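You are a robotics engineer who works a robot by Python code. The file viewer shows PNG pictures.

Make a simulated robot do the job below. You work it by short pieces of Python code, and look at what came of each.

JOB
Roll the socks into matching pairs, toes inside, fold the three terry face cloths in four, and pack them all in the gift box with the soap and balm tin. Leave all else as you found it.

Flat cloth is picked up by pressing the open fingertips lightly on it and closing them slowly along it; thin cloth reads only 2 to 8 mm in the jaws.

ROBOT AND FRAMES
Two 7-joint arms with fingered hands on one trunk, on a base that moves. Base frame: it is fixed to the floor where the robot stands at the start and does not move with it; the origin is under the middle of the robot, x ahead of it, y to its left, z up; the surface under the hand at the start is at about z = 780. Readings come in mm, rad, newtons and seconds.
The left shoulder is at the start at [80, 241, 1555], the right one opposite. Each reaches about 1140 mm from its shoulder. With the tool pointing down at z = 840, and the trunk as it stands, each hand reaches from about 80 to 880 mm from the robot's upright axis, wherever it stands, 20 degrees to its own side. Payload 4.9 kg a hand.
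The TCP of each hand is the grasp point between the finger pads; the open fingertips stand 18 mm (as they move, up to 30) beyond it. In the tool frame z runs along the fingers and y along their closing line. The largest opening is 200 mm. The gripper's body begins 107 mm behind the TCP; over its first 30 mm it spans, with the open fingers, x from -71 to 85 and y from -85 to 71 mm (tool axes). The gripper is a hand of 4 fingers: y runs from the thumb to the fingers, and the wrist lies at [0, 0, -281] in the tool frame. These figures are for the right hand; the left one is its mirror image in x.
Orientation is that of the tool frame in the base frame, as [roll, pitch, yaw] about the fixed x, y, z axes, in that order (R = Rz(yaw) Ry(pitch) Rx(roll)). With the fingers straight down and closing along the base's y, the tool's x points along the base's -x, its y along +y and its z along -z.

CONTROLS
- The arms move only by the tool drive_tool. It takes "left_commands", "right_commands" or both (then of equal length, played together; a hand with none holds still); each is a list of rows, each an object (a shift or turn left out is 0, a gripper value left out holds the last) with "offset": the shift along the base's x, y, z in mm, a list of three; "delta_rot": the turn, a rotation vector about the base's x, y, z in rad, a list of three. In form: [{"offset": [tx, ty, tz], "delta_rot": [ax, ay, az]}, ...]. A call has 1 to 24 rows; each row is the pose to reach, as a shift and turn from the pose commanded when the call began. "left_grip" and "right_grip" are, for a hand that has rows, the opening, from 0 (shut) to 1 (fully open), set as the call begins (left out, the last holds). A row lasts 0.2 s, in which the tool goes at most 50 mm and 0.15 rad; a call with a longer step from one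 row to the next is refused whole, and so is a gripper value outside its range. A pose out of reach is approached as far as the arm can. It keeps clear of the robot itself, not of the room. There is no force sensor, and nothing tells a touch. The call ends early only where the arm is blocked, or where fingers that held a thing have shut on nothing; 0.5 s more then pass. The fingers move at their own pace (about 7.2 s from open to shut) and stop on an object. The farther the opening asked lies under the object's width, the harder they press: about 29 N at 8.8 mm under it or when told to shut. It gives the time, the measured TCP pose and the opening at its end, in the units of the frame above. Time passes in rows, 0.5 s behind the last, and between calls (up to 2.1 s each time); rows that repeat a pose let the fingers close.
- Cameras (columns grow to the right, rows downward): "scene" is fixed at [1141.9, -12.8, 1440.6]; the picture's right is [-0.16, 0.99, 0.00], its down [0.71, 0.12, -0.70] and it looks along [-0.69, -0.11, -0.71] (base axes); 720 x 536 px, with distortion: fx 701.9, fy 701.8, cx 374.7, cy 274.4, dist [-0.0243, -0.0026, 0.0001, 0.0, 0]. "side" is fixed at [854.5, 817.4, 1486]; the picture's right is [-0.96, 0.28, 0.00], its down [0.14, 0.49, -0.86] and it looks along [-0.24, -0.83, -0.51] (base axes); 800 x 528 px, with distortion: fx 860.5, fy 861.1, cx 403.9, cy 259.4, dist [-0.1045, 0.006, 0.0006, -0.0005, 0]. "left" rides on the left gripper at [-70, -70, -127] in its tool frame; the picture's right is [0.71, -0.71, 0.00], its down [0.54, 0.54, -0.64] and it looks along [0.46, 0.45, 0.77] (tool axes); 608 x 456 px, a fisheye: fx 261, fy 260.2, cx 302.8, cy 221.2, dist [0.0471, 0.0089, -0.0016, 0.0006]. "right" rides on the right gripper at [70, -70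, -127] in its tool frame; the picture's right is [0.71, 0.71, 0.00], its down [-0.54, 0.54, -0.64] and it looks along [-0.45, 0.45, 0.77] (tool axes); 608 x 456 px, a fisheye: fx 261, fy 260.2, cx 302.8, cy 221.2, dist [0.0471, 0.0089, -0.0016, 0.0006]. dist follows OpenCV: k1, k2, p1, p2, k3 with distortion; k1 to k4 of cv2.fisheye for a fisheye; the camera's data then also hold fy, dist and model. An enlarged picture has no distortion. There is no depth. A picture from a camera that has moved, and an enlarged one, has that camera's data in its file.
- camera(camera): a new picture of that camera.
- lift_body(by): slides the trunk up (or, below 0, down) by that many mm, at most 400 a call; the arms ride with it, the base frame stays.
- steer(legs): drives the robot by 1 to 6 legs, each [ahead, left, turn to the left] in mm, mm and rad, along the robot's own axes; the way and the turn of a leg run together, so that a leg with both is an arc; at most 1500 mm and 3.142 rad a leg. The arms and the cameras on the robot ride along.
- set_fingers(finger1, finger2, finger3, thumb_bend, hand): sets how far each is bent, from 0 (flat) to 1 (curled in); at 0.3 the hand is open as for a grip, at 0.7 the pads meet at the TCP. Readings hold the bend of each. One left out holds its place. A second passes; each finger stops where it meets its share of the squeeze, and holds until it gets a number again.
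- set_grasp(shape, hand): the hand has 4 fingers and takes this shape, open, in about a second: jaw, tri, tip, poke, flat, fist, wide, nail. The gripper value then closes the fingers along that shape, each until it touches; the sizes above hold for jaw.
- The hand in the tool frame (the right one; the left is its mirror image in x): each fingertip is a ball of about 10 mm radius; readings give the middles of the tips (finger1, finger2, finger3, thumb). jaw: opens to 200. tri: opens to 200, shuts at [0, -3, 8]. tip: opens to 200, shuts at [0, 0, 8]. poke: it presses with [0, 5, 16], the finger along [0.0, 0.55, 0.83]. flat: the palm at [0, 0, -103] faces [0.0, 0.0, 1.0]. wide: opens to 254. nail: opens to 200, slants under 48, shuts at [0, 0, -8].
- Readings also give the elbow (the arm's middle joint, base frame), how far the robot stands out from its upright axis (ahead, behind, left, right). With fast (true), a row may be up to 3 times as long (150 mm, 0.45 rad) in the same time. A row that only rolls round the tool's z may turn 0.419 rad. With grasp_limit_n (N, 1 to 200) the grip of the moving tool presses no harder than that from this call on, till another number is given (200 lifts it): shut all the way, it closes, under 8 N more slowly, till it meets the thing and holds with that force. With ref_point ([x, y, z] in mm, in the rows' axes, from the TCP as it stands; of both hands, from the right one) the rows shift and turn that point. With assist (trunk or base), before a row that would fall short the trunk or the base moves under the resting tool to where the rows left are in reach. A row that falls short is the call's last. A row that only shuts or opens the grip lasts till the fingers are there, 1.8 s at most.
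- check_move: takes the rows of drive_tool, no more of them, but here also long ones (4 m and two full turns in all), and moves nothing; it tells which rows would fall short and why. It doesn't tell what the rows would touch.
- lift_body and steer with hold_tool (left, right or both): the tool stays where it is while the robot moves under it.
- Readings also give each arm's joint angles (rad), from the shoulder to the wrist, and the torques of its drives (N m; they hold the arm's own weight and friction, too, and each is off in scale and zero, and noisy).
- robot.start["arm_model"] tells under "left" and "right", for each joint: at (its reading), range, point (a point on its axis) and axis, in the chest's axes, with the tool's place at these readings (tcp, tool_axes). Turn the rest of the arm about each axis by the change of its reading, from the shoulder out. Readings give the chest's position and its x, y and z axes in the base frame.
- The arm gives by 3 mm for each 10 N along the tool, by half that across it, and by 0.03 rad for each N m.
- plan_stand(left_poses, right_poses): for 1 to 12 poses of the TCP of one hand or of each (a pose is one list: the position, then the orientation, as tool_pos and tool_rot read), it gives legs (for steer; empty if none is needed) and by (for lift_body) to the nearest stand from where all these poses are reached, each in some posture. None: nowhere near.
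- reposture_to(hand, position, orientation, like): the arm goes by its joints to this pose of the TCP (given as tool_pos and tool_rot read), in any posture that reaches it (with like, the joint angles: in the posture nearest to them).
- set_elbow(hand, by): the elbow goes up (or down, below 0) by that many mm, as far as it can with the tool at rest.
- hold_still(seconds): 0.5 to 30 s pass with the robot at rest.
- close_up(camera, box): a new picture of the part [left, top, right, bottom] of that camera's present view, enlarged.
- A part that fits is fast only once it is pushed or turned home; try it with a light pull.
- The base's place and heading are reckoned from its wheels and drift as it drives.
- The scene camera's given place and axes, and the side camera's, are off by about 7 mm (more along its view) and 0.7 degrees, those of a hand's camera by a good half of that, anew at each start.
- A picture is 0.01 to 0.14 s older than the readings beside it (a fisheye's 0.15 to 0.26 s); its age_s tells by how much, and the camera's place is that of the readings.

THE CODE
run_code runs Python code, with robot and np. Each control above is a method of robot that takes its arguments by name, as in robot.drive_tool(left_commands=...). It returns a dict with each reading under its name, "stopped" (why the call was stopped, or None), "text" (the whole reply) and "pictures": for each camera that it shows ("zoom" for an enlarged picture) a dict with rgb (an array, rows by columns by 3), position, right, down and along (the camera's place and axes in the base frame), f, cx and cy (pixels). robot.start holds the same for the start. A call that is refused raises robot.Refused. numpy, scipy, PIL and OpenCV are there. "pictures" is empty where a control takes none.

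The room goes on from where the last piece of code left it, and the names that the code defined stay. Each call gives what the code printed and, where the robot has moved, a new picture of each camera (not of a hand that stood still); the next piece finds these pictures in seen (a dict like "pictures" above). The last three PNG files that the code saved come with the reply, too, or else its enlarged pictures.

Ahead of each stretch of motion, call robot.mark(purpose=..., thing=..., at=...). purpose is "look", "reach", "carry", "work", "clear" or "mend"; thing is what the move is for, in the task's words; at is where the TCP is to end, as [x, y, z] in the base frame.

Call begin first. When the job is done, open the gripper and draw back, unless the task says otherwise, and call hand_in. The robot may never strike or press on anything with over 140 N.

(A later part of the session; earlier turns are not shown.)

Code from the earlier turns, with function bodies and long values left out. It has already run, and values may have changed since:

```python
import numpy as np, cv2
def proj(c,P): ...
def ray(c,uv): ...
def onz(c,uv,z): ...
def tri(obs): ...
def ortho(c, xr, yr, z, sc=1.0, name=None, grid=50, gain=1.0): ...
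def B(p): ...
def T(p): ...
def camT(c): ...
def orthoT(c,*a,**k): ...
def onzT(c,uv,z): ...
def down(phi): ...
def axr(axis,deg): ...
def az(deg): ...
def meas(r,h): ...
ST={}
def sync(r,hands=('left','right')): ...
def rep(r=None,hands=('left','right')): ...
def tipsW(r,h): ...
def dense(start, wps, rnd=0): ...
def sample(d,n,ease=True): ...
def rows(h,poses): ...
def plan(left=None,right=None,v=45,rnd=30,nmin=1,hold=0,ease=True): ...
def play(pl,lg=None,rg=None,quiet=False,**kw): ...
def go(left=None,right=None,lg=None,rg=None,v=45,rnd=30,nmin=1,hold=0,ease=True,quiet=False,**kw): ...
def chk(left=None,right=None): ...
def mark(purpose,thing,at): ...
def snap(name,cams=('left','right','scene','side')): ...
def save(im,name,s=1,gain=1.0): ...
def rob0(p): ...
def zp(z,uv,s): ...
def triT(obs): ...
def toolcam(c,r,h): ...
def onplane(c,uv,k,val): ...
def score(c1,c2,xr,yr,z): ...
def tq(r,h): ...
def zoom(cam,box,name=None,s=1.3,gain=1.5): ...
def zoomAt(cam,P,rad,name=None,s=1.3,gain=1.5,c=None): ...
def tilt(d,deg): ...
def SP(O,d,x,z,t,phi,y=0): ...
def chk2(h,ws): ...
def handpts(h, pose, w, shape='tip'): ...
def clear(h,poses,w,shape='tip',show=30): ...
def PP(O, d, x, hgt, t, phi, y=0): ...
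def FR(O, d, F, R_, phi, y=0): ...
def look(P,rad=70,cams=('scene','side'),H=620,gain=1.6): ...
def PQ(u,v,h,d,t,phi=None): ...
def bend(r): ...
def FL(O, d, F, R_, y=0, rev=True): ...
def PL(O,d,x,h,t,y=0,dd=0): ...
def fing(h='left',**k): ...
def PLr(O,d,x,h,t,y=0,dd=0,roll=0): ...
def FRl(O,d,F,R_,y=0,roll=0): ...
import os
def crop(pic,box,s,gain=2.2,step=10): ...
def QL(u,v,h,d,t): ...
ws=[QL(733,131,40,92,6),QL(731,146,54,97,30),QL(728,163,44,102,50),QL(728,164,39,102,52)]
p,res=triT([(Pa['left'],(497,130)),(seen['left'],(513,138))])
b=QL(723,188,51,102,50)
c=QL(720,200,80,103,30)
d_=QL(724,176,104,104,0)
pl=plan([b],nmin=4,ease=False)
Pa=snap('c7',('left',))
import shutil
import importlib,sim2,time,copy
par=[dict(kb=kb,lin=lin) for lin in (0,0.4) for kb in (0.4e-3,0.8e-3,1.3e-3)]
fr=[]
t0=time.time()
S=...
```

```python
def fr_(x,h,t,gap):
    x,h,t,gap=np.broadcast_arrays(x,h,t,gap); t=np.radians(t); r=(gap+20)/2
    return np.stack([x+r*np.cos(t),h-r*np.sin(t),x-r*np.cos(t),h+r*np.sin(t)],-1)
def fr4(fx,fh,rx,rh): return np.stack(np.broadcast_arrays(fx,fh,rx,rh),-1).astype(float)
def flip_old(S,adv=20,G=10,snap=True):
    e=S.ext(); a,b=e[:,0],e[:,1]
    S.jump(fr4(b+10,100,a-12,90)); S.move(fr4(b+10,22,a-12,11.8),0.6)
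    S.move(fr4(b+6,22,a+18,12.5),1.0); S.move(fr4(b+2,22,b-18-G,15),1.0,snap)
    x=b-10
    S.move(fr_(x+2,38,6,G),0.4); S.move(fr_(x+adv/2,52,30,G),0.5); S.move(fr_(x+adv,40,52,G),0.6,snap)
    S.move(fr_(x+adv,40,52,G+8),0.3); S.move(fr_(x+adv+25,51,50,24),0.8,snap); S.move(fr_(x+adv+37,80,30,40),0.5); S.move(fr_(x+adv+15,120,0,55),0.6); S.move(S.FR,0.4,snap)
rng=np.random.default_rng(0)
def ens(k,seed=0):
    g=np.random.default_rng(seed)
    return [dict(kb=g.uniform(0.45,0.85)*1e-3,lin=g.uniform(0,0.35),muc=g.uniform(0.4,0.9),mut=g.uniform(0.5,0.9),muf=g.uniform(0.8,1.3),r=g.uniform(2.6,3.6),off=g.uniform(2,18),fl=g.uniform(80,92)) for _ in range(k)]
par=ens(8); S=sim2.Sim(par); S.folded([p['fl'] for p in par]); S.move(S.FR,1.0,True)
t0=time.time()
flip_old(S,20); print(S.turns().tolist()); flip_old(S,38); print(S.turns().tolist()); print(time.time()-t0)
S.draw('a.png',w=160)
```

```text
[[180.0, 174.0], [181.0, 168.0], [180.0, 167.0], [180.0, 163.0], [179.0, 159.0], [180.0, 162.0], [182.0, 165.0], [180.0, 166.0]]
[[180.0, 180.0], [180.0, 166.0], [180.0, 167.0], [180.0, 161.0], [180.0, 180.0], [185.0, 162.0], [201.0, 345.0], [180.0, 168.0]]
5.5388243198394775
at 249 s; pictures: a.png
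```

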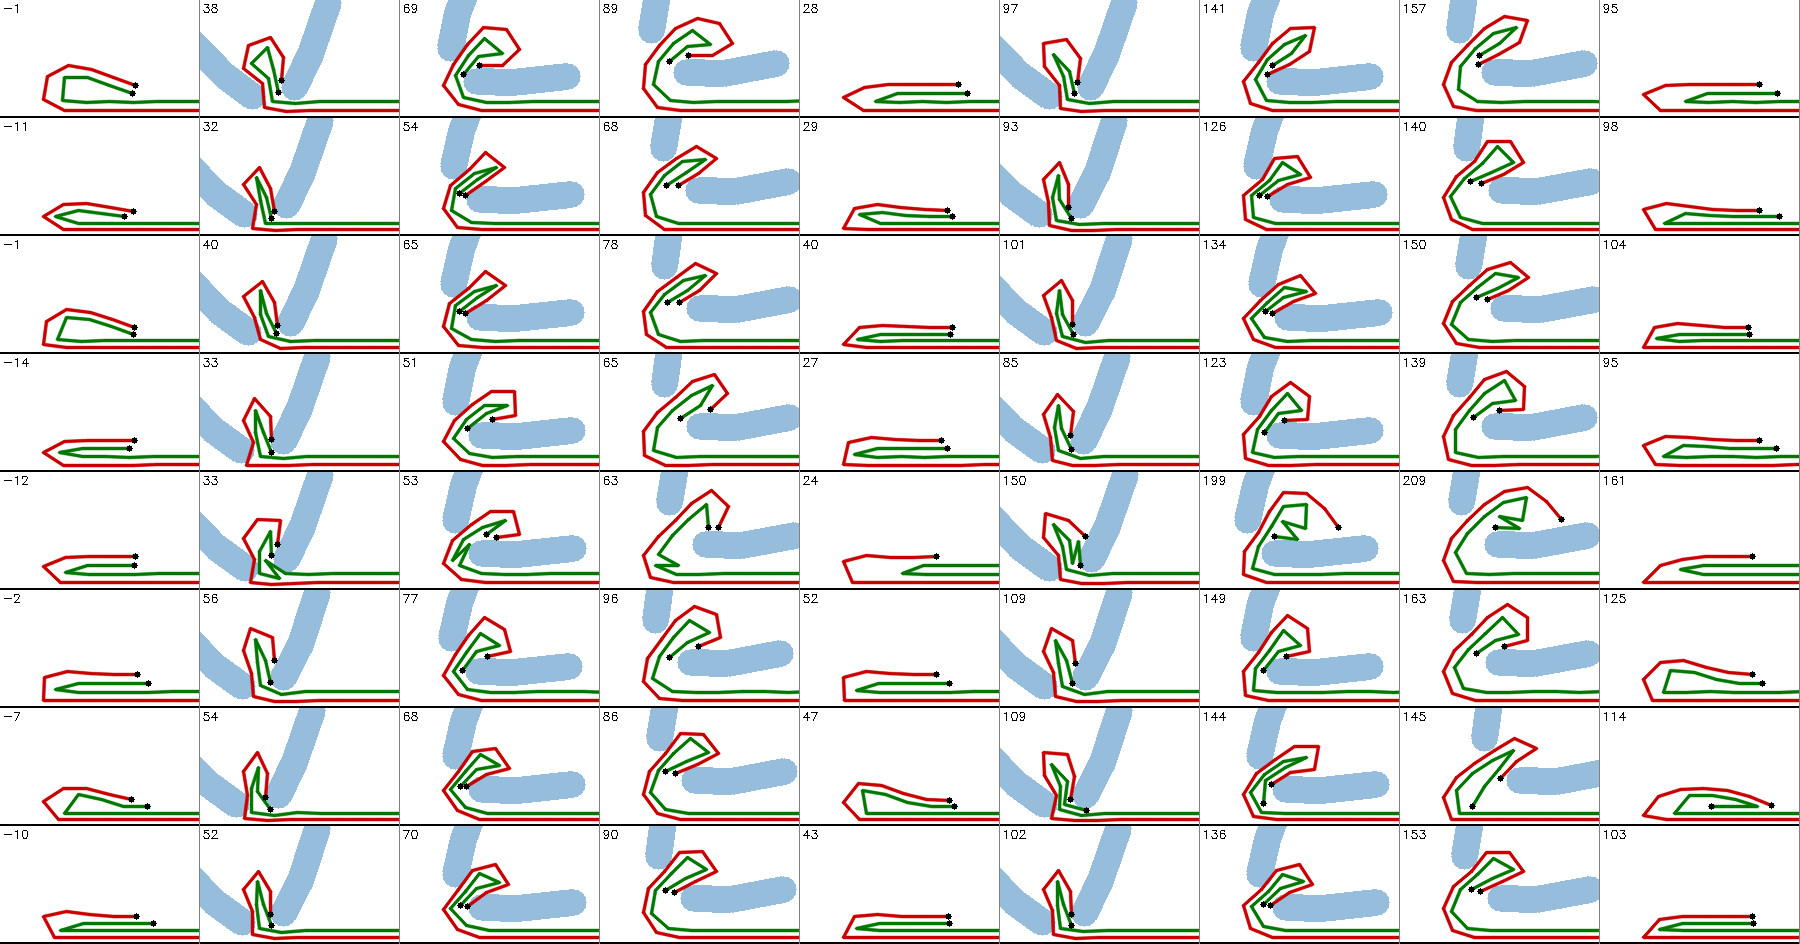

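```python
def flip_top(S,G=10,snap=True,hp=34,far=55):
    e=S.ext(); a,b=e[:,0],e[:,1]
    S.jump(fr4(b+10,100,a-12,90)); S.move(fr4(b+10,22,a-12,11.8),0.6)
    S.move(fr4(b+6,22,a+18,12.5),1.0); S.move(fr4(b+2,22,b-18-G,15),1.0,snap)
    S.move(fr4(b+2,23,b-22,32),0.5)
    S.move(fr4(b+30,24,b-6,40),0.8,snap); S.move(fr4(b+75,24,b+far-30,hp),1.0,snap)
    S.move(fr4(b+75,90,b+far-30,100),0.6); S.move(S.FR,0.4,snap)
def push(S,snap=True):
    e=S.ext(); a,b=e[:,0],e[:,1]; f=b+75
    S.jump(fr4(f,100,a-12,90)); S.move(fr4(f,22,a-12,11.8),0.6)
    S.move(fr4(f,22,a+15,12.5),0.8); S.move(fr4(f,22,a+30,35),0.8,snap); S.move(fr4(f,22,b-10,52),0.8,snap); S.move(fr4(f,22,b+25,38),0.8,snap)
    S.move(fr4(f,90,b+25,100),0.6); S.move(S.FR,0.4,snap)
for fn,nm in ((flip_top,'a.png'),(push,'b.png')):
    S=sim2.Sim(par); S.folded([p['fl'] for p in par]); S.move(S.FR,1.0,True)
    fn(S); print(S.turns().tolist()); fn(S); print(S.turns().tolist())
    S.draw(nm,w=160)
```

```text
[[180.0, 180.0], [190.0, 172.0], [180.0, 174.0], [180.0, 177.0], [180.0, 172.0], [183.0, 173.0], [181.0, 173.0], [180.0, 175.0]]
[[180.0, 180.0], [200.0, 171.0], [196.0, 188.0], [180.0, 172.0], [181.0, 173.0], [180.0, 180.0], [203.0, 353.0], [180.0, 180.0]]
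[[180.0, 172.0], [180.0, 169.0], [187.0, 169.0], [180.0, 169.0], [189.0, 178.0], [180.0, 162.0], [180.0, 165.0], [180.0, 166.0]]
[[181.0, 180.0], [181.0, 170.0], [180.0, 168.0], [359.0, 349.0], [197.0, 181.0], [179.0, 162.0], [180.0, 166.0], [180.0, 165.0]]
at 249 s; pictures: a.png, b.png
```

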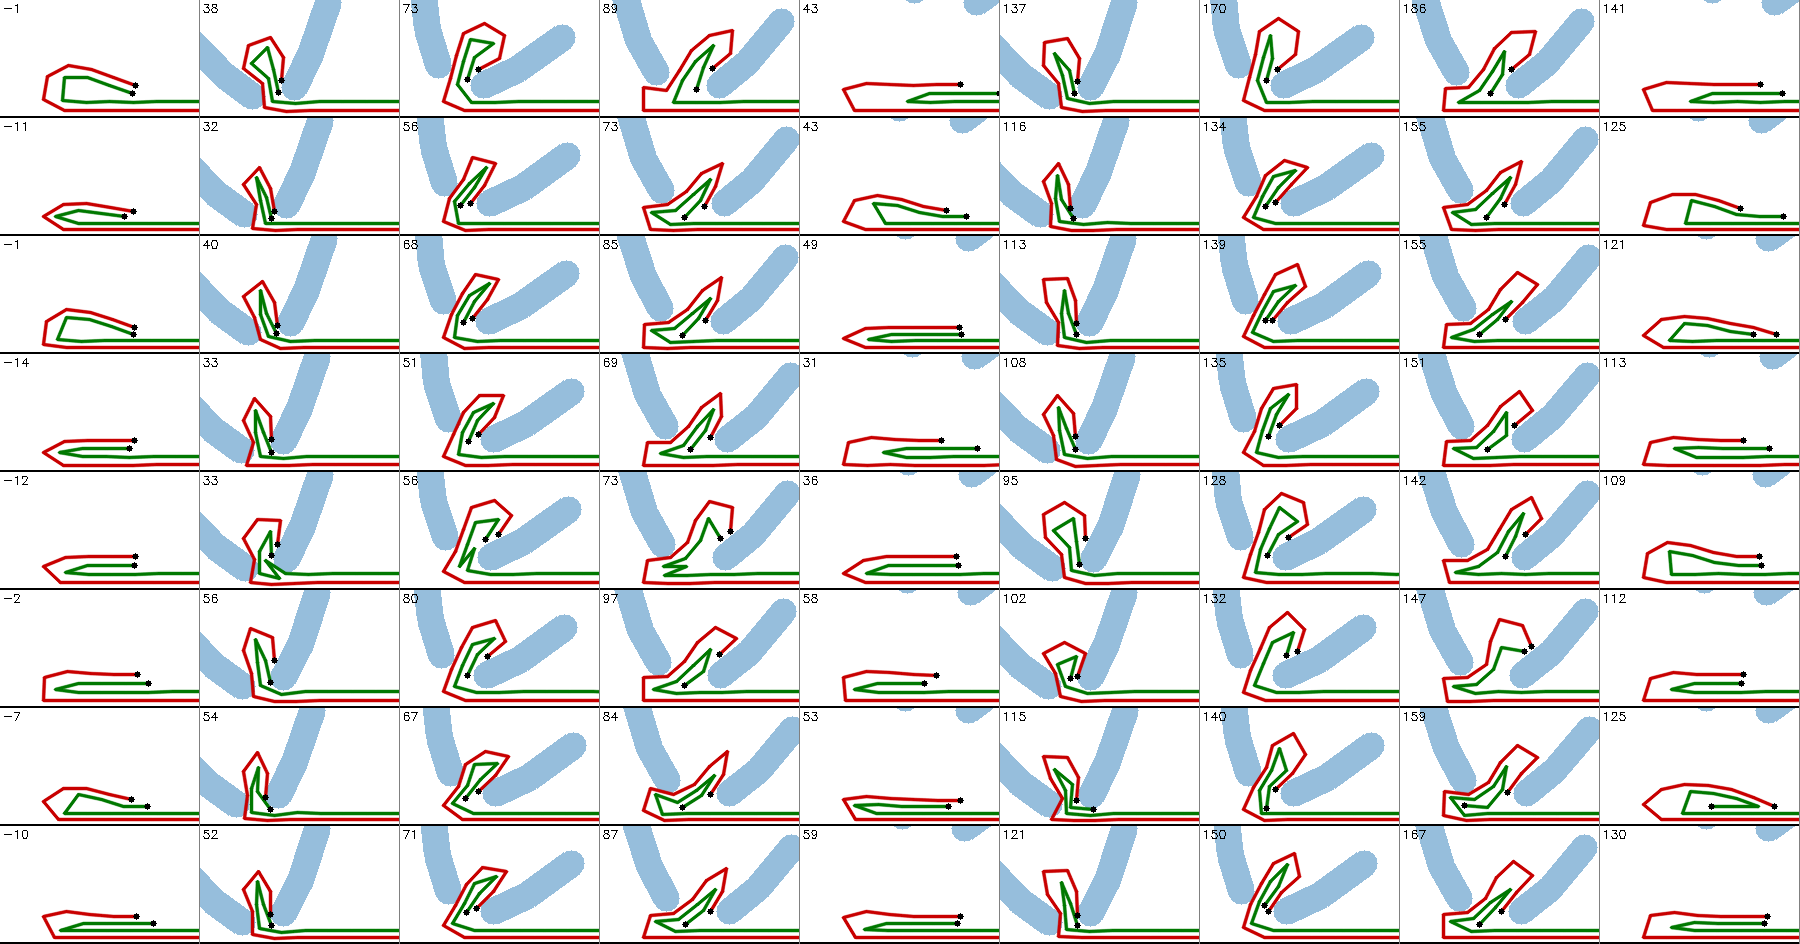

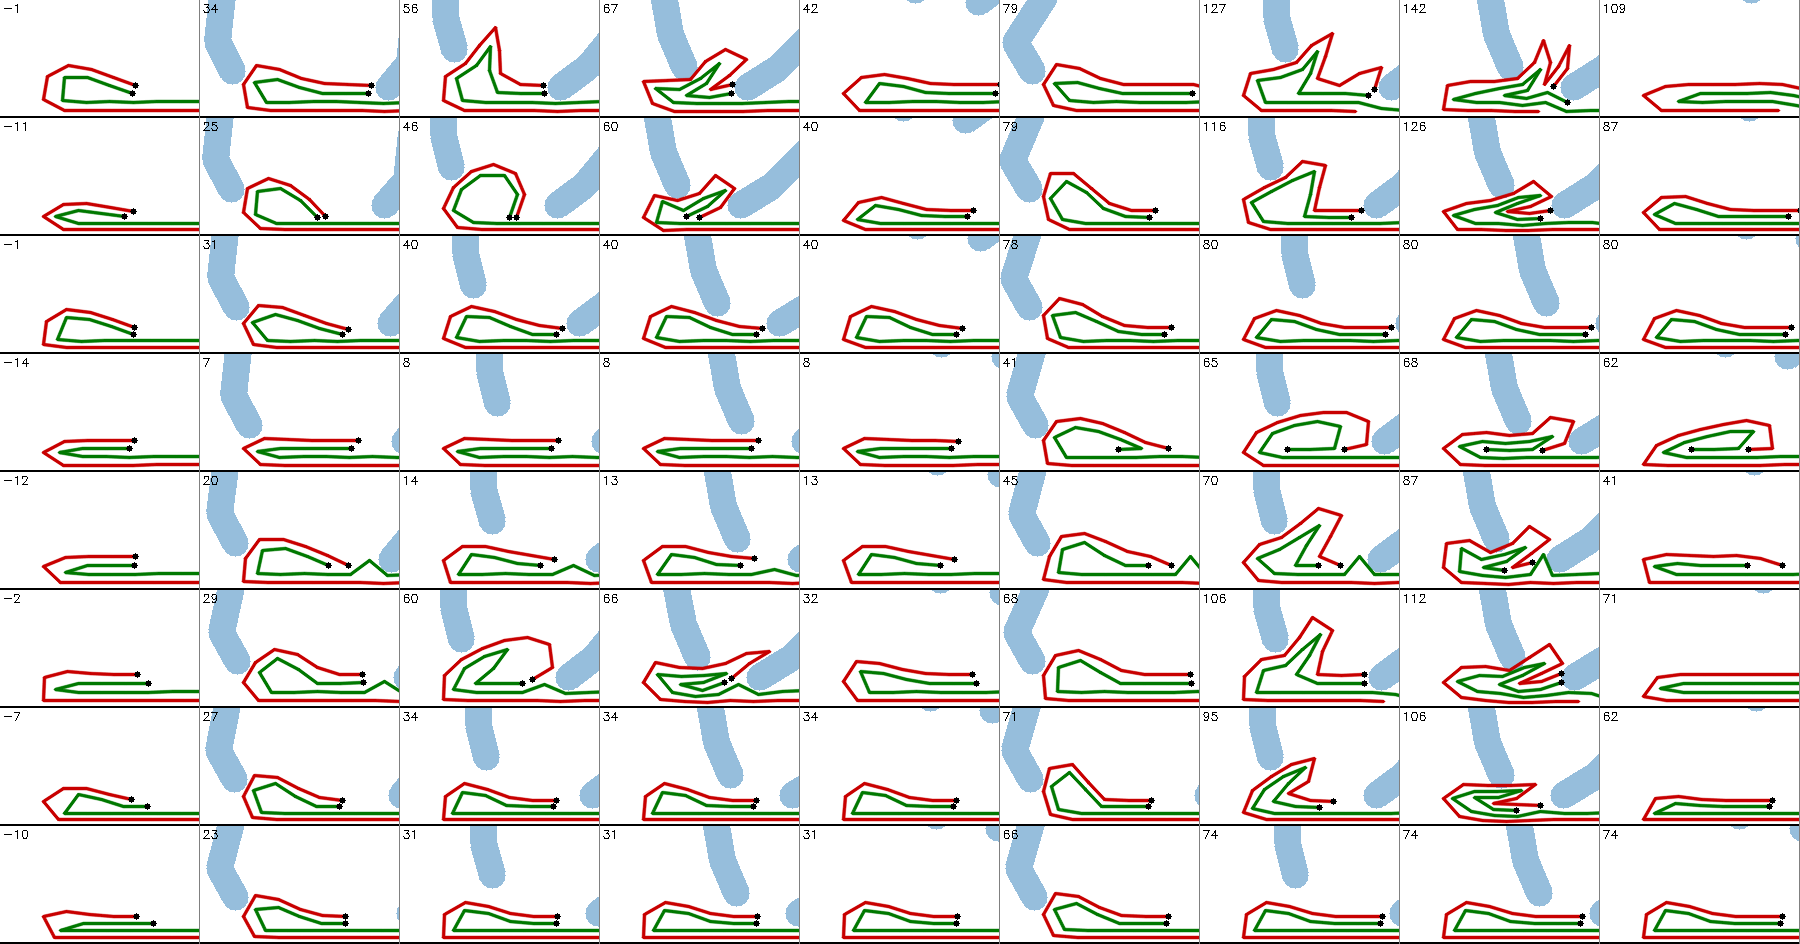

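```python
def page(S,G=6,snap=True,g=38,t0=-25,t1=35,land=45,H=68,hl=38):
    e=S.ext(); a,b=e[:,0],e[:,1]
    S.jump(fr4(a+g,110,a-12,90)); S.move(fr4(a+g,30,a-12,11.8),0.6)
    S.move(fr_(a+g-18,21,t0,G),1.0,snap)
    S.move(fr_(a+g-8,45,t0+10,G),0.4); S.move(fr_(b-12,H,0,G),0.5,snap); S.move(fr_(b+land*0.5,H-6,t1*0.6,G),0.5); S.move(fr_(b+land,hl,t1,G),0.6,snap)
    S.move(fr_(b+land+15,hl-2,t1*0.6,40),0.7); S.move(fr_(b+land+45,hl+8,t1*0.3,55),0.7,snap); S.move(fr_(b+land+45,110,0,55),0.6); S.move(S.FR,0.4,snap)
S=sim2.Sim(par); S.folded([p['fl'] for p in par]); S.move(S.FR,1.0,True)
page(S); print(S.turns().tolist()); page(S); print(S.turns().tolist())
S.draw('a.png',w=145,h=110,sc=1.15)
z=zoomAt('scene',(730,-165,795),75,'b.png',s=1.3,gain=2.2)
z=zoomAt('side',(730,-165,795),75,'c.png',s=1.3,gain=2.2)
```

```text
[[197.0, 180.0], [213.0, 201.0], [180.0, 169.0], [205.0, 195.0], [191.0, 186.0], [180.0, 163.0], [197.0, 165.0], [180.0, 165.0]]
[[180.0, 188.0], [358.0, 350.0], [180.0, 169.0], [359.0, 351.0], [180.0, 283.0], [180.0, 163.0], [180.0, 165.0], [180.0, 165.0]]
at 249 s; pictures: a.png, b.png, c.png
```

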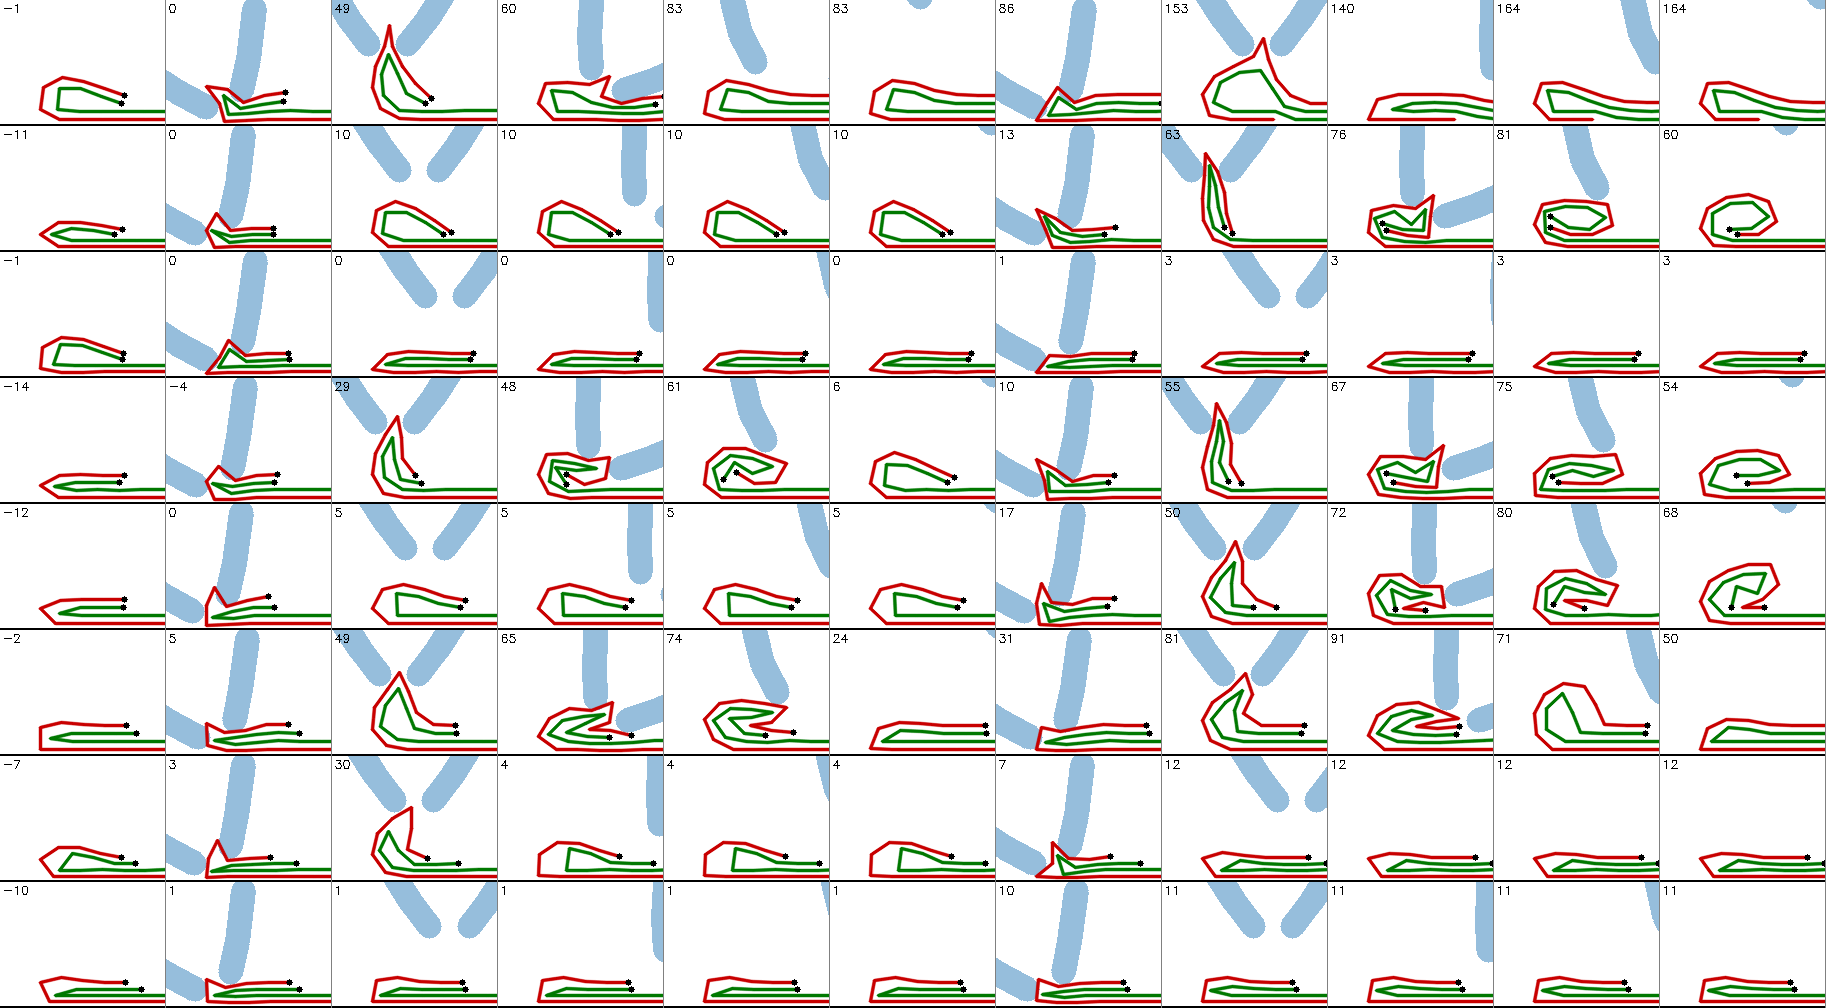

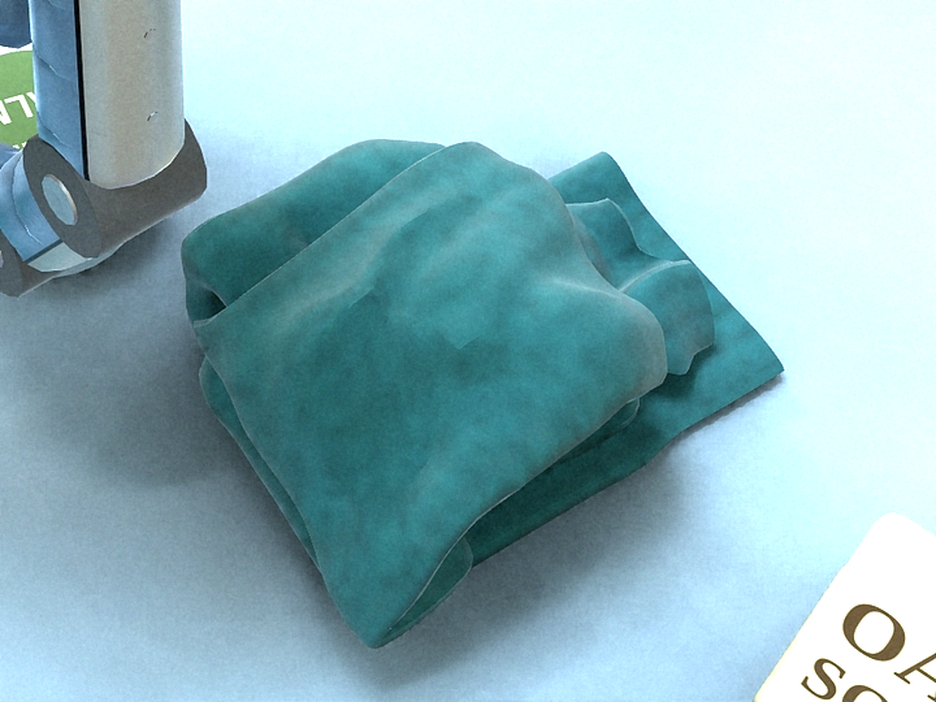

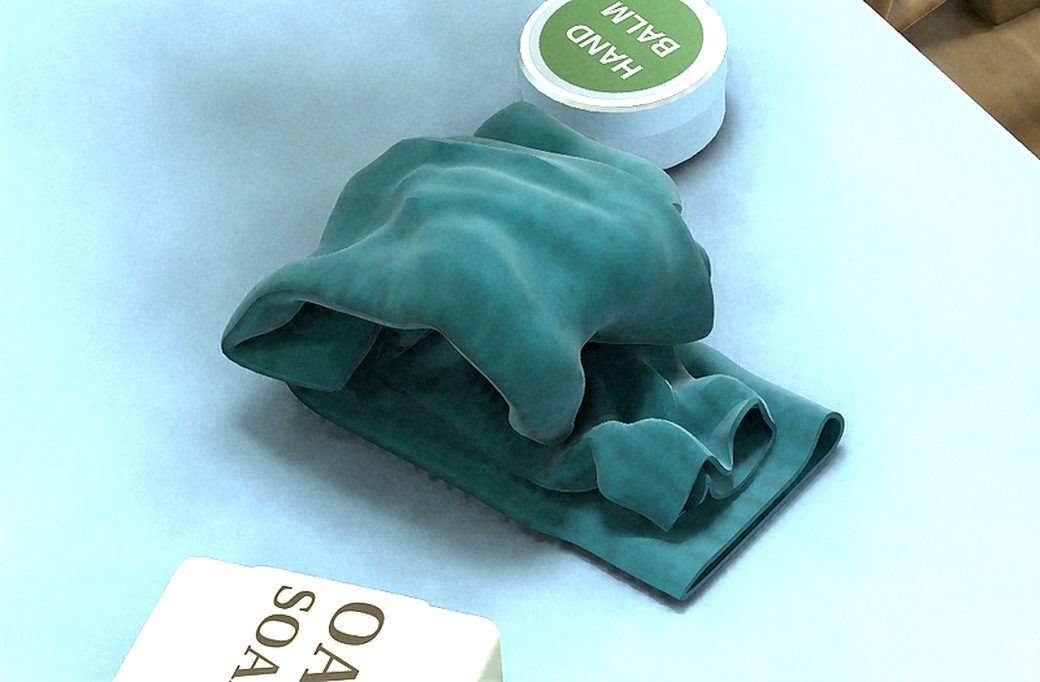

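```python
open('strokes.py','w').write('''
import numpy as np, sim2
def fr_(x,h,t,gap):
    x,h,t,gap=np.broadcast_arrays(x,h,t,gap); t=np.radians(t); r=(gap+20)/2
    return np.stack([x+r*np.cos(t),h-r*np.sin(t),x-r*np.cos(t),h+r*np.sin(t)],-1)
def fr4(fx,fh,rx,rh): return np.stack(np.broadcast_arrays(fx,fh,rx,rh),-1).astype(float)
def ens(k,seed=0,fl=(72,86)):
    g=np.random.default_rng(seed)
    return [dict(kb=g.uniform(0.4,0.75)*1e-3,lin=g.uniform(0,0.3),muc=g.uniform(0.4,0.9),mut=g.uniform(0.5,0.9),muf=g.uniform(0.8,1.3),r=g.uniform(2.6,3.6),off=g.uniform(2,14),fl=g.uniform(*fl),ea=g.normal(0,2),eb=g.normal(0,3)) for _ in range(k)]
NAMES='g hF x1 h1 t1 x2 h2 t2 x3 h3 t3 x4 h4 t4 fx fh rx rh fx2 rx2'.split()
def stroke(S,q,snap=False,G=2):
    q=np.broadcast_to(q,(S.B,len(NAMES))); g,hF,x1,h1,t1,x2,h2,t2,x3,h3,t3,x4,h4,t4,fx,fh,rx,rh,fx2,rx2=q.T
    e=S.ext(); a=e[:,0]+np.array([p['ea'] for p in S.par]); b=e[:,1]+np.array([p['eb'] for p in S.par]); l=(b-a)/75
    S.jump(fr4(a+g*l,hF+60,a-12,72)); S.move(fr4(a+g*l,hF,a-12,11.5),0.35)
    h1=np.maximum(h1,11.5+11*np.abs(np.sin(np.radians(t1)))); p=a+g*l+x1
    S.move(fr_(p,h1,t1,G),0.9,snap)
    S.move(fr_(p+x2,h2,t2,G),0.6,snap); S.move(fr_(p+x3,h3,t3,G),0.5); x=p+x4; S.move(fr_(x,h4,t4,G),0.6,snap)
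    S.move(fr4(x+fx,fh,x+rx,rh),0.6,snap); S.move(fr4(x+fx+fx2,fh,x+rx+rx2,rh),0.5); S.move(fr4(x+fx+fx2,fh+60,x+rx+rx2,rh+60),0.4); S.move(S.FR+[0,30,0,30],0.7,snap)
def state(S):
    # turns of both strips, packet length, tail length from the rear crease
    e=S.ext(); t=S.turns(); tail=S.X[:,S.n-1,0]*1e3-e[:,0]
    return np.c_[t,e[:,1]-e[:,0],tail].round(0)
''')
import strokes; importlib.reload(strokes); from strokes import stroke,state,NAMES
par=strokes.ens(10,1); S=sim2.Sim(par); S.folded([p['fl'] for p in par]); S.move(S.FR,1.0,True); print(state(S).tolist())
q=[48,27, -18,22,-15, 15,72,15, 35,68,35, 65,34,35, 35,27,-8,38, 20,5]
stroke(S,q,True); print(state(S).tolist()); stroke(S,q,True); print(state(S).tolist())
S.draw('a.png',w=145,h=100,sc=1.1)
```

```text
[[180.0, 168.0, 75.0, 228.0], [180.0, 162.0, 100.0, 226.0], [180.0, 165.0, 73.0, 228.0], [181.0, 165.0, 69.0, 228.0], [187.0, 166.0, 74.0, 228.0], [180.0, 169.0, 79.0, 225.0], [194.0, 167.0, 80.0, 217.0], [180.0, 170.0, 79.0, 226.0], [170.0, 161.0, 87.0, 247.0], [180.0, 168.0, 74.0, 228.0]]
[[180.0, 170.0, 77.0, 227.0], [180.0, 168.0, 113.0, 227.0], [181.0, 166.0, 74.0, 228.0], [359.0, 166.0, 75.0, 181.0], [180.0, 169.0, 78.0, 228.0], [181.0, 172.0, 81.0, 217.0], [180.0, 166.0, 71.0, 228.0], [180.0, 173.0, 81.0, 227.0], [169.0, 163.0, 89.0, 246.0], [180.0, 169.0, 76.0, 228.0]]
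[[200.0, 182.0, 95.0, 194.0], [191.0, 164.0, 115.0, 207.0], [194.0, 184.0, 85.0, 207.0], [360.0, 324.0, 86.0, 153.0], [180.0, 169.0, 96.0, 209.0], [197.0, 185.0, 86.0, 205.0], [180.0, 167.0, 73.0, 228.0], [180.0, 173.0, 86.0, 229.0], [198.0, 165.0, 86.0, 219.0], [180.0, 170.0, 77.0, 227.0]]
at 249 s; pictures: a.png
```

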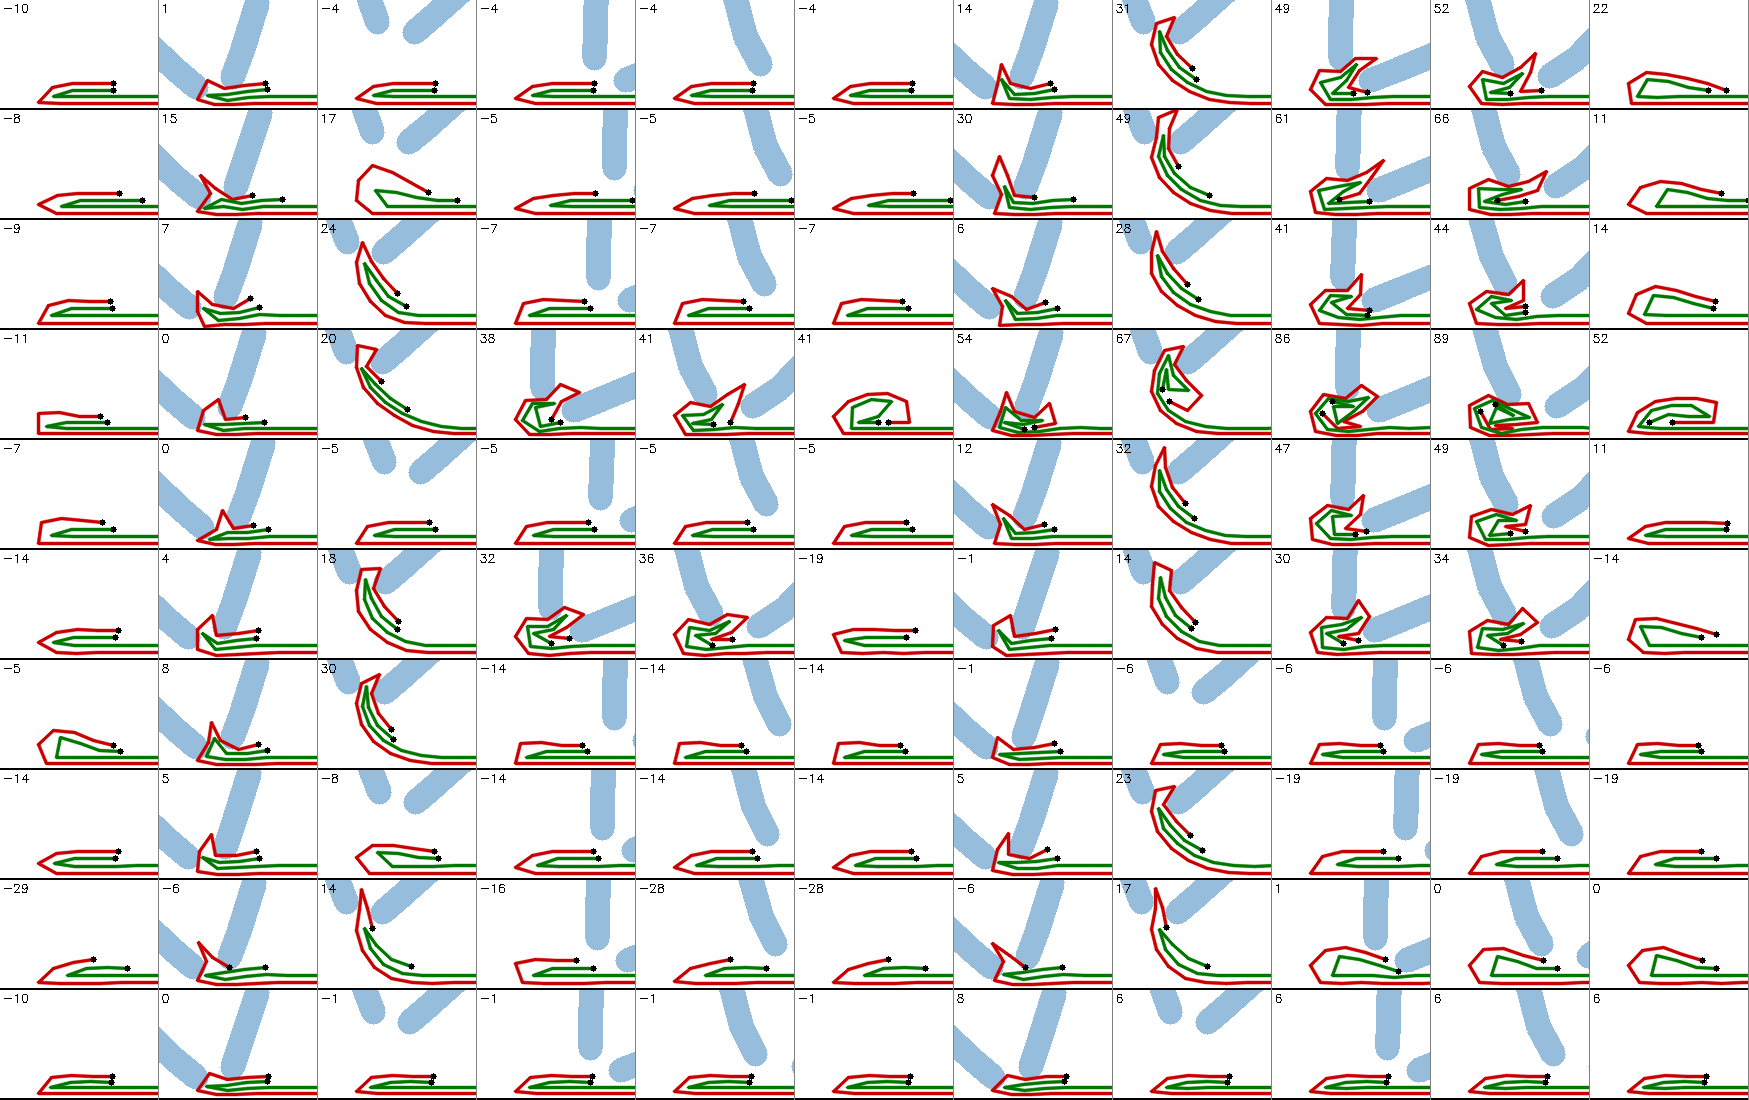

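```python
open('cem.py','w').write('''
import numpy as np, sim2, time
from strokes import *
LO=np.array([35,18,-40,12,-35,-20,35,-20,0,35,0,10,26,10,15,23,-30,26,0,-15.]); HI=np.array([95,40,-8,32,15,50,100,52,80,95,52,110,55,52,70,50,10,60,50,35.])
SD=np.array([12,3,5,3,10,10,10,12,12,10,10,14,5,8,10,4,8,6,10,8.])
def gen(mu,sd,seed,pool=None,P=20,K=6,score=None):
    g=np.random.default_rng(seed); Q=np.clip(mu+sd*g.normal(size=(P,len(mu))),LO,HI); Q[0]=mu
    if pool is None:
        par=ens(K,seed); S0=sim2.Sim(par); S0.folded([p['fl'] for p in par]); S0.move(S0.FR,0.8); X0=S0.X
    else:
        ix=g.choice(len(pool[0]),K,replace=len(pool[0])<K); par=[dict(pool[0][i],ea=g.normal(0,2),eb=g.normal(0,3)) for i in ix]; X0=pool[1][ix]
    S=sim2.Sim(par*P); S.X=np.tile(X0,(P,1,1)); s0=state(S); stroke(S,np.repeat(Q,K,0)); s1=state(S)
    sc=np.nan_to_num(score(s0,s1,S),nan=-2).reshape(P,K).mean(1); o=np.argsort(-sc)[:max(4,P//4)]
    w=np.log(len(o)+.5)-np.log(np.arange(1,len(o)+1)); w/=w.sum()
    m2=w@Q[o]; s2=np.sqrt(w@(Q[o]-mu)**2)
    return 0.25*mu+0.75*m2, np.maximum(0.8*sd+0.2*s2,0.3*SD), sc, s1.reshape(P,K,4)
def sc1(s0,s1,S):
    t=np.clip(s1[:,:2],170,420); ok=(t.min(1)>320)
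    return (t.mean(1)-180)/180+ok*(0.5+0.008*(s1[:,3]-150))-0.003*(s1[:,2]-75)
''')
import cem; importlib.reload(cem)
mu=np.array([62,24,-22,18,-12, 15,68,20, 38,66,38, 65,34,38, 35,27,-8,38, 25,5.]); sd=cem.SD.copy()
t0=time.time()
for it in range(3):
    mu,sd,sc,s1=cem.gen(mu,sd,it,score=cem.sc1); print(it,round(time.time()-t0),sc[0].round(2),sc.mean().round(2),sc.max().round(2),mu.round(0).tolist())
```

```text
0 10 0.83 0.54 0.97 [64.0, 24.0, -21.0, 17.0, -9.0, 11.0, 67.0, 25.0, 29.0, 66.0, 36.0, 68.0, 34.0, 37.0, 40.0, 26.0, -5.0, 40.0, 27.0, 9.0]
1 20 0.41 0.47 0.98 [65.0, 24.0, -22.0, 20.0, -12.0, 2.0, 64.0, 25.0, 20.0, 68.0, 40.0, 71.0, 35.0, 33.0, 42.0, 25.0, -2.0, 39.0, 26.0, 6.0]
2 29 0.77 0.56 1.13 [64.0, 24.0, -20.0, 16.0, -10.0, 1.0, 55.0, 15.0, 14.0, 72.0, 41.0, 78.0, 35.0, 39.0, 44.0, 26.0, -6.0, 38.0, 32.0, 5.0]
at 249 s; pictures: none, as the robot has not moved
```

```python
t0=time.time()
for it in range(3,13):
    mu,sd,sc,s1=cem.gen(mu,sd,it,score=cem.sc1,P=20,K=8); print(it,round(time.time()-t0),sc[0].round(2),sc.mean().round(2),sc.max().round(2),mu.round(0).tolist())
par=strokes.ens(10,101); S=sim2.Sim(par); S.folded([p['fl'] for p in par]); S.move(S.FR,1.0,True)
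stroke(S,mu,True); print(state(S).tolist()); stroke(S,mu,True); print(state(S).tolist())
S.draw('a.png',w=145,h=100,sc=1.1)
```

```text
3 13 0.56 0.49 0.85 [63.0, 24.0, -21.0, 14.0, -12.0, -4.0, 55.0, 23.0, 13.0, 81.0, 44.0, 73.0, 38.0, 41.0, 42.0, 26.0, -8.0, 31.0, 38.0, 4.0]
4 26 0.75 0.63 1.02 [62.0, 24.0, -16.0, 13.0, -7.0, -8.0, 51.0, 26.0, 6.0, 71.0, 46.0, 79.0, 38.0, 48.0, 42.0, 29.0, -8.0, 32.0, 32.0, 5.0]
5 39 1.08 0.78 1.08 [62.0, 25.0, -15.0, 13.0, -9.0, -10.0, 49.0, 26.0, 5.0, 74.0, 46.0, 78.0, 39.0, 49.0, 39.0, 28.0, -8.0, 33.0, 33.0, 6.0]
6 53 0.9 0.63 0.9 [62.0, 24.0, -14.0, 13.0, -9.0, -9.0, 49.0, 26.0, 4.0, 79.0, 48.0, 78.0, 39.0, 49.0, 38.0, 29.0, -7.0, 32.0, 31.0, 7.0]
7 66 0.55 0.73 1.18 [59.0, 25.0, -15.0, 14.0, -11.0, -6.0, 43.0, 21.0, 3.0, 76.0, 40.0, 74.0, 39.0, 48.0, 37.0, 28.0, -5.0, 32.0, 30.0, 7.0]
8 79 0.66 0.44 0.91 [58.0, 24.0, -12.0, 13.0, -6.0, -9.0, 42.0, 19.0, 4.0, 79.0, 43.0, 68.0, 40.0, 49.0, 37.0, 29.0, -2.0, 35.0, 29.0, 5.0]
9 92 0.82 0.75 1.04 [61.0, 23.0, -11.0, 13.0, -7.0, -6.0, 37.0, 24.0, 4.0, 76.0, 41.0, 74.0, 39.0, 48.0, 36.0, 29.0, -3.0, 37.0, 29.0, 7.0]
10 106 1.1 0.81 1.2 [60.0, 23.0, -10.0, 13.0, -10.0, -0.0, 39.0, 18.0, 5.0, 77.0, 37.0, 77.0, 39.0, 47.0, 36.0, 27.0, -5.0, 36.0, 33.0, 8.0]
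11 119 1.02 0.84 1.09 [60.0, 23.0, -10.0, 13.0, -9.0, -3.0, 37.0, 19.0, 5.0, 71.0, 39.0, 77.0, 37.0, 47.0, 35.0, 27.0, -5.0, 38.0, 32.0, 8.0]
12 132 1.01 0.92 1.18 [60.0, 22.0, -10.0, 14.0, -8.0, 1.0, 36.0, 17.0, 8.0, 71.0, 43.0, 75.0, 38.0, 45.0, 37.0, 25.0, -8.0, 40.0, 33.0, 10.0]
[[359.0, 333.0, 115.0, 120.0], [187.0, 164.0, 72.0, 229.0], [184.0, 180.0, 106.0, 191.0], [265.0, 386.0, 69.0, 91.0], [358.0, 348.0, 129.0, 135.0], [264.0, 391.0, 93.0, 90.0], [359.0, 341.0, 111.0, 123.0], [265.0, 384.0, 96.0, 91.0], [218.0, 360.0, 145.0, 152.0], [359.0, 345.0, 115.0, 157.0]]
[[79.0, 287.0, 179.0, 3.0], [180.0, 165.0, 73.0, 229.0], [266.0, 354.0, 97.0, 70.0], [112.0, 375.0, 166.0, 3.0], [188.0, 374.0, 159.0, 9.0], [128.0, 393.0, 143.0, 20.0], [263.0, 374.0, 112.0, 26.0], [210.0, 282.0, 158.0, 3.0], [319.0, 324.0, 188.0, 17.0], [208.0, 513.0, 110.0, 33.0]]
at 249 s; pictures: a.png
```

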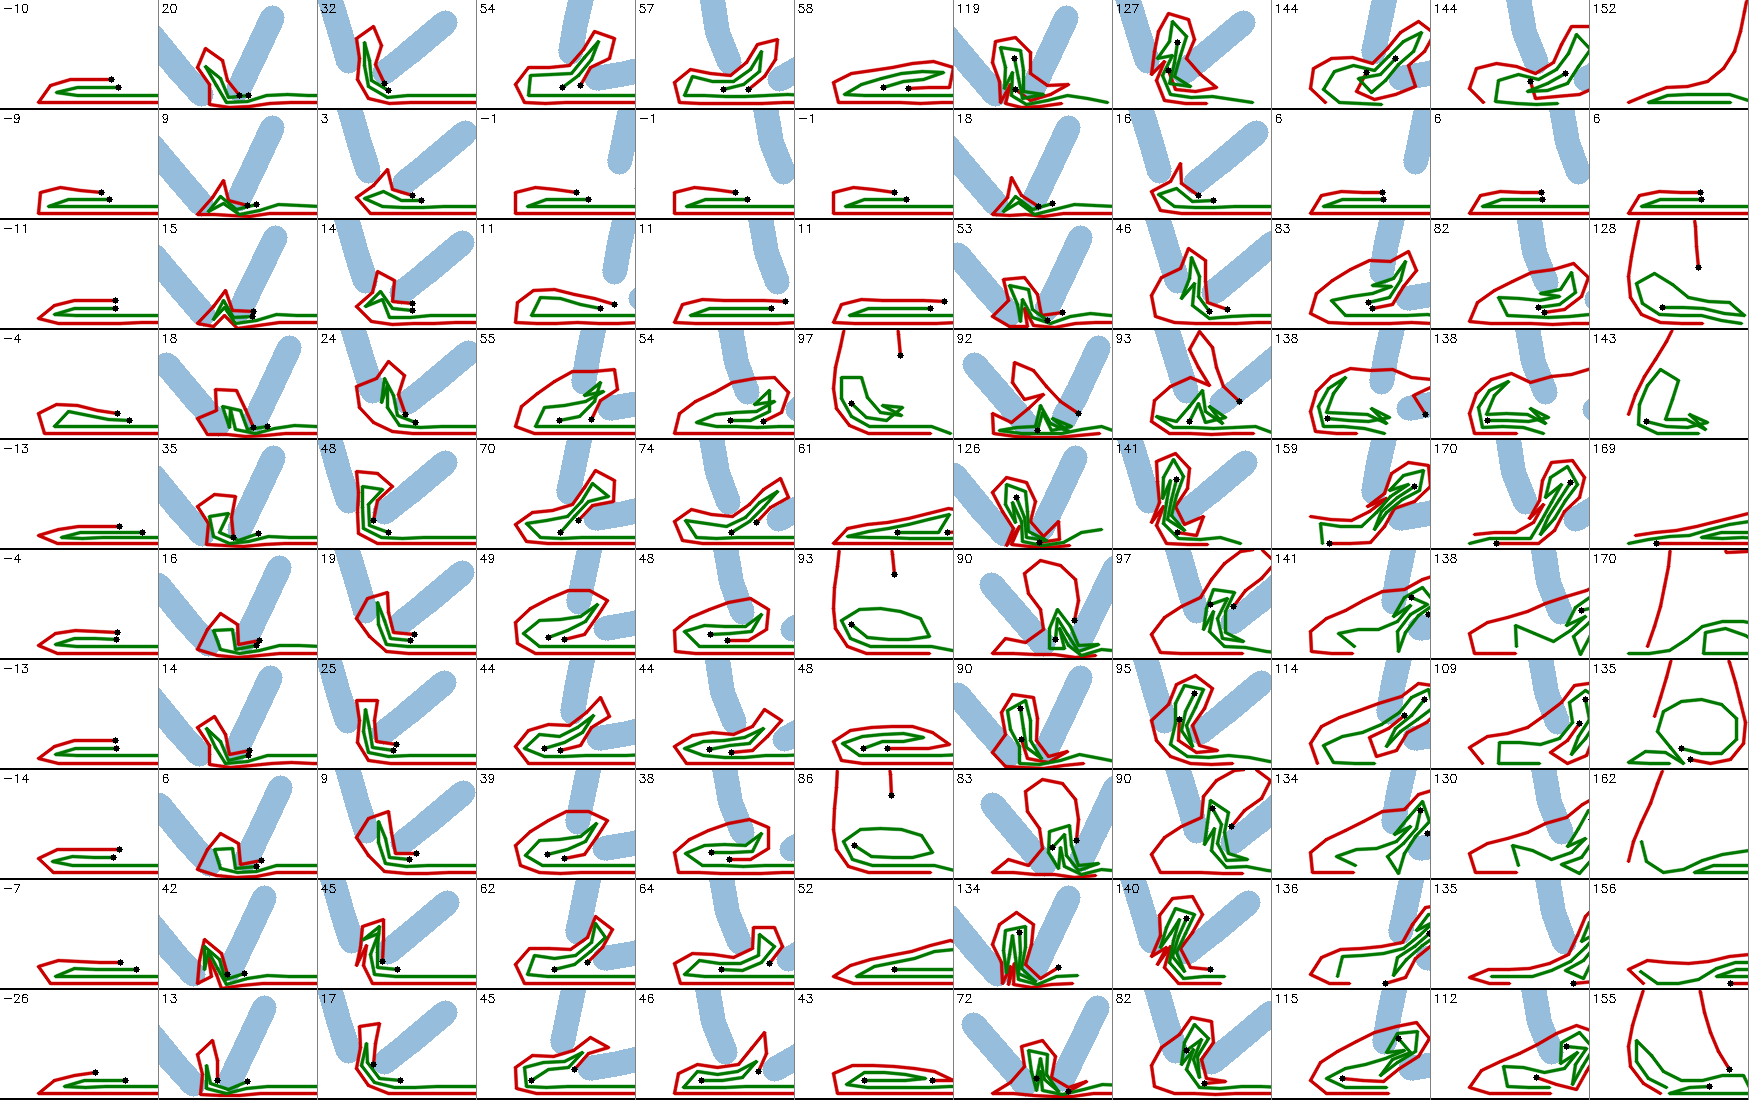

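```python
src=open('sim2.py').read()
src=src.replace("k=np.where(fi,120.,250.)","k=np.where(fi,420.,300.)")
src=src.replace("s.frames=[]\n","s.frames=[]; s.pin=None\n")
src=src.replace("            Wc+=dt*","""            if s.pin is not None:
                c=(Z[:,2*n]+Z[:,2*n+3])/2; e=Z[:,2*n]-Z[:,2*n+3]; F+=s.pin[0]*(60*(c[:,None]+s.pin[1]*(e/abs(e))[:,None]-C))
            Wc+=dt*""")
src=src.replace("    def turns(s):","""    def grip(s,on=True):
        if not on: s.pin=None; return
        n=s.n; Z=s.X[...,0]+1j*s.X[...,1]; c=(Z[:,2*n]+Z[:,2*n+3])/2; e=Z[:,2*n]-Z[:,2*n+3]; q=(Z[:,:2*n]-c[:,None])/(e/abs(e))[:,None]
        s.pin=((abs(q.real)<abs(e)[:,None]/2-0.003)&(q.imag>-0.001)&(q.imag<0.018),q)
    def turns(s):""")
open('sim2.py','w').write(src)
src=open('strokes.py').read()
src=src.replace("snap=False,G=2):","snap=False,G=14):").replace("h1=np.maximum(h1,11.5+11*","h1=np.maximum(h1,11.5+(10+G/2)*").replace("S.move(fr_(p,h1,t1,G),0.9,snap)","S.move(fr_(p,h1,t1,G),0.9,snap); S.grip()").replace("    S.move(fr4(x+fx,fh,x+rx,rh)","    S.grip(False); S.move(fr4(x+fx,fh,x+rx,rh)")
open('strokes.py','w').write(src)
importlib.reload(sim2); importlib.reload(strokes); importlib.reload(cem); from strokes import stroke,state
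par=strokes.ens(10,101); S=sim2.Sim(par); S.folded([p['fl'] for p in par]); S.move(S.FR,1.0,True)
q=np.array([52,25,-18,20,-20, 0,50,10, 15,72,35, 62,38,40, 40,26,-8,40, 30,8.])
stroke(S,q,True); print(state(S).tolist()); stroke(S,q,True,G=20); print(state(S).tolist())
S.draw('a.png',w=145,h=100,sc=1.1)
```

```text
Traceback (most recent call last):
  File "code100", line 16, in <module>
    importlib.reload(sim2); importlib.reload(strokes); importlib.reload(cem); from strokes import stroke,state
    ~~~~~~~~~~~~~~~~^^^^^^
ImportError: module sim2 not in sys.modules
at 249 s; pictures: none, as the robot has not moved
```

```python
import sys
def reld():
    global sim2,strokes,cem,stroke,state
    for m in ('sim2','strokes','cem'): sys.modules.pop(m,None)
    importlib.invalidate_caches()
    import sim2,strokes,cem
    stroke,state=strokes.stroke,strokes.state
reld()
par=strokes.ens(10,101); S=sim2.Sim(par); S.folded([p['fl'] for p in par]); S.move(S.FR,1.0,True)
q=np.array([52,25,-18,20,-20, 0,50,10, 15,72,35, 62,38,40, 40,26,-8,40, 30,8.])
stroke(S,q,True); print(state(S).tolist()); stroke(S,q,True,G=20); print(state(S).tolist())
S.draw('a.png',w=145,h=100,sc=1.1)
```

```text
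[[202.0, 191.0, 88.0, 200.0], [185.0, 166.0, 95.0, 215.0], [359.0, 309.0, 85.0, 145.0], [193.0, 174.0, 74.0, 210.0], [180.0, 166.0, 127.0, 210.0], [259.0, 267.0, 78.0, 184.0], [179.0, 176.0, 86.0, 153.0], [195.0, 175.0, 107.0, 191.0], [351.0, 167.0, 86.0, 170.0], [181.0, 173.0, 105.0, 210.0]]
[[359.0, 346.0, 93.0, 131.0], [207.0, 252.0, 85.0, 198.0], [540.0, 523.0, 96.0, 43.0], [360.0, 352.0, 75.0, 149.0], [363.0, 167.0, 122.0, 190.0], [197.0, 174.0, 127.0, 205.0], [334.0, 358.0, 97.0, 65.0], [192.0, 330.0, 103.0, 91.0], [379.0, 341.0, 93.0, 88.0], [375.0, 198.0, 107.0, 118.0]]
at 249 s; pictures: a.png
```

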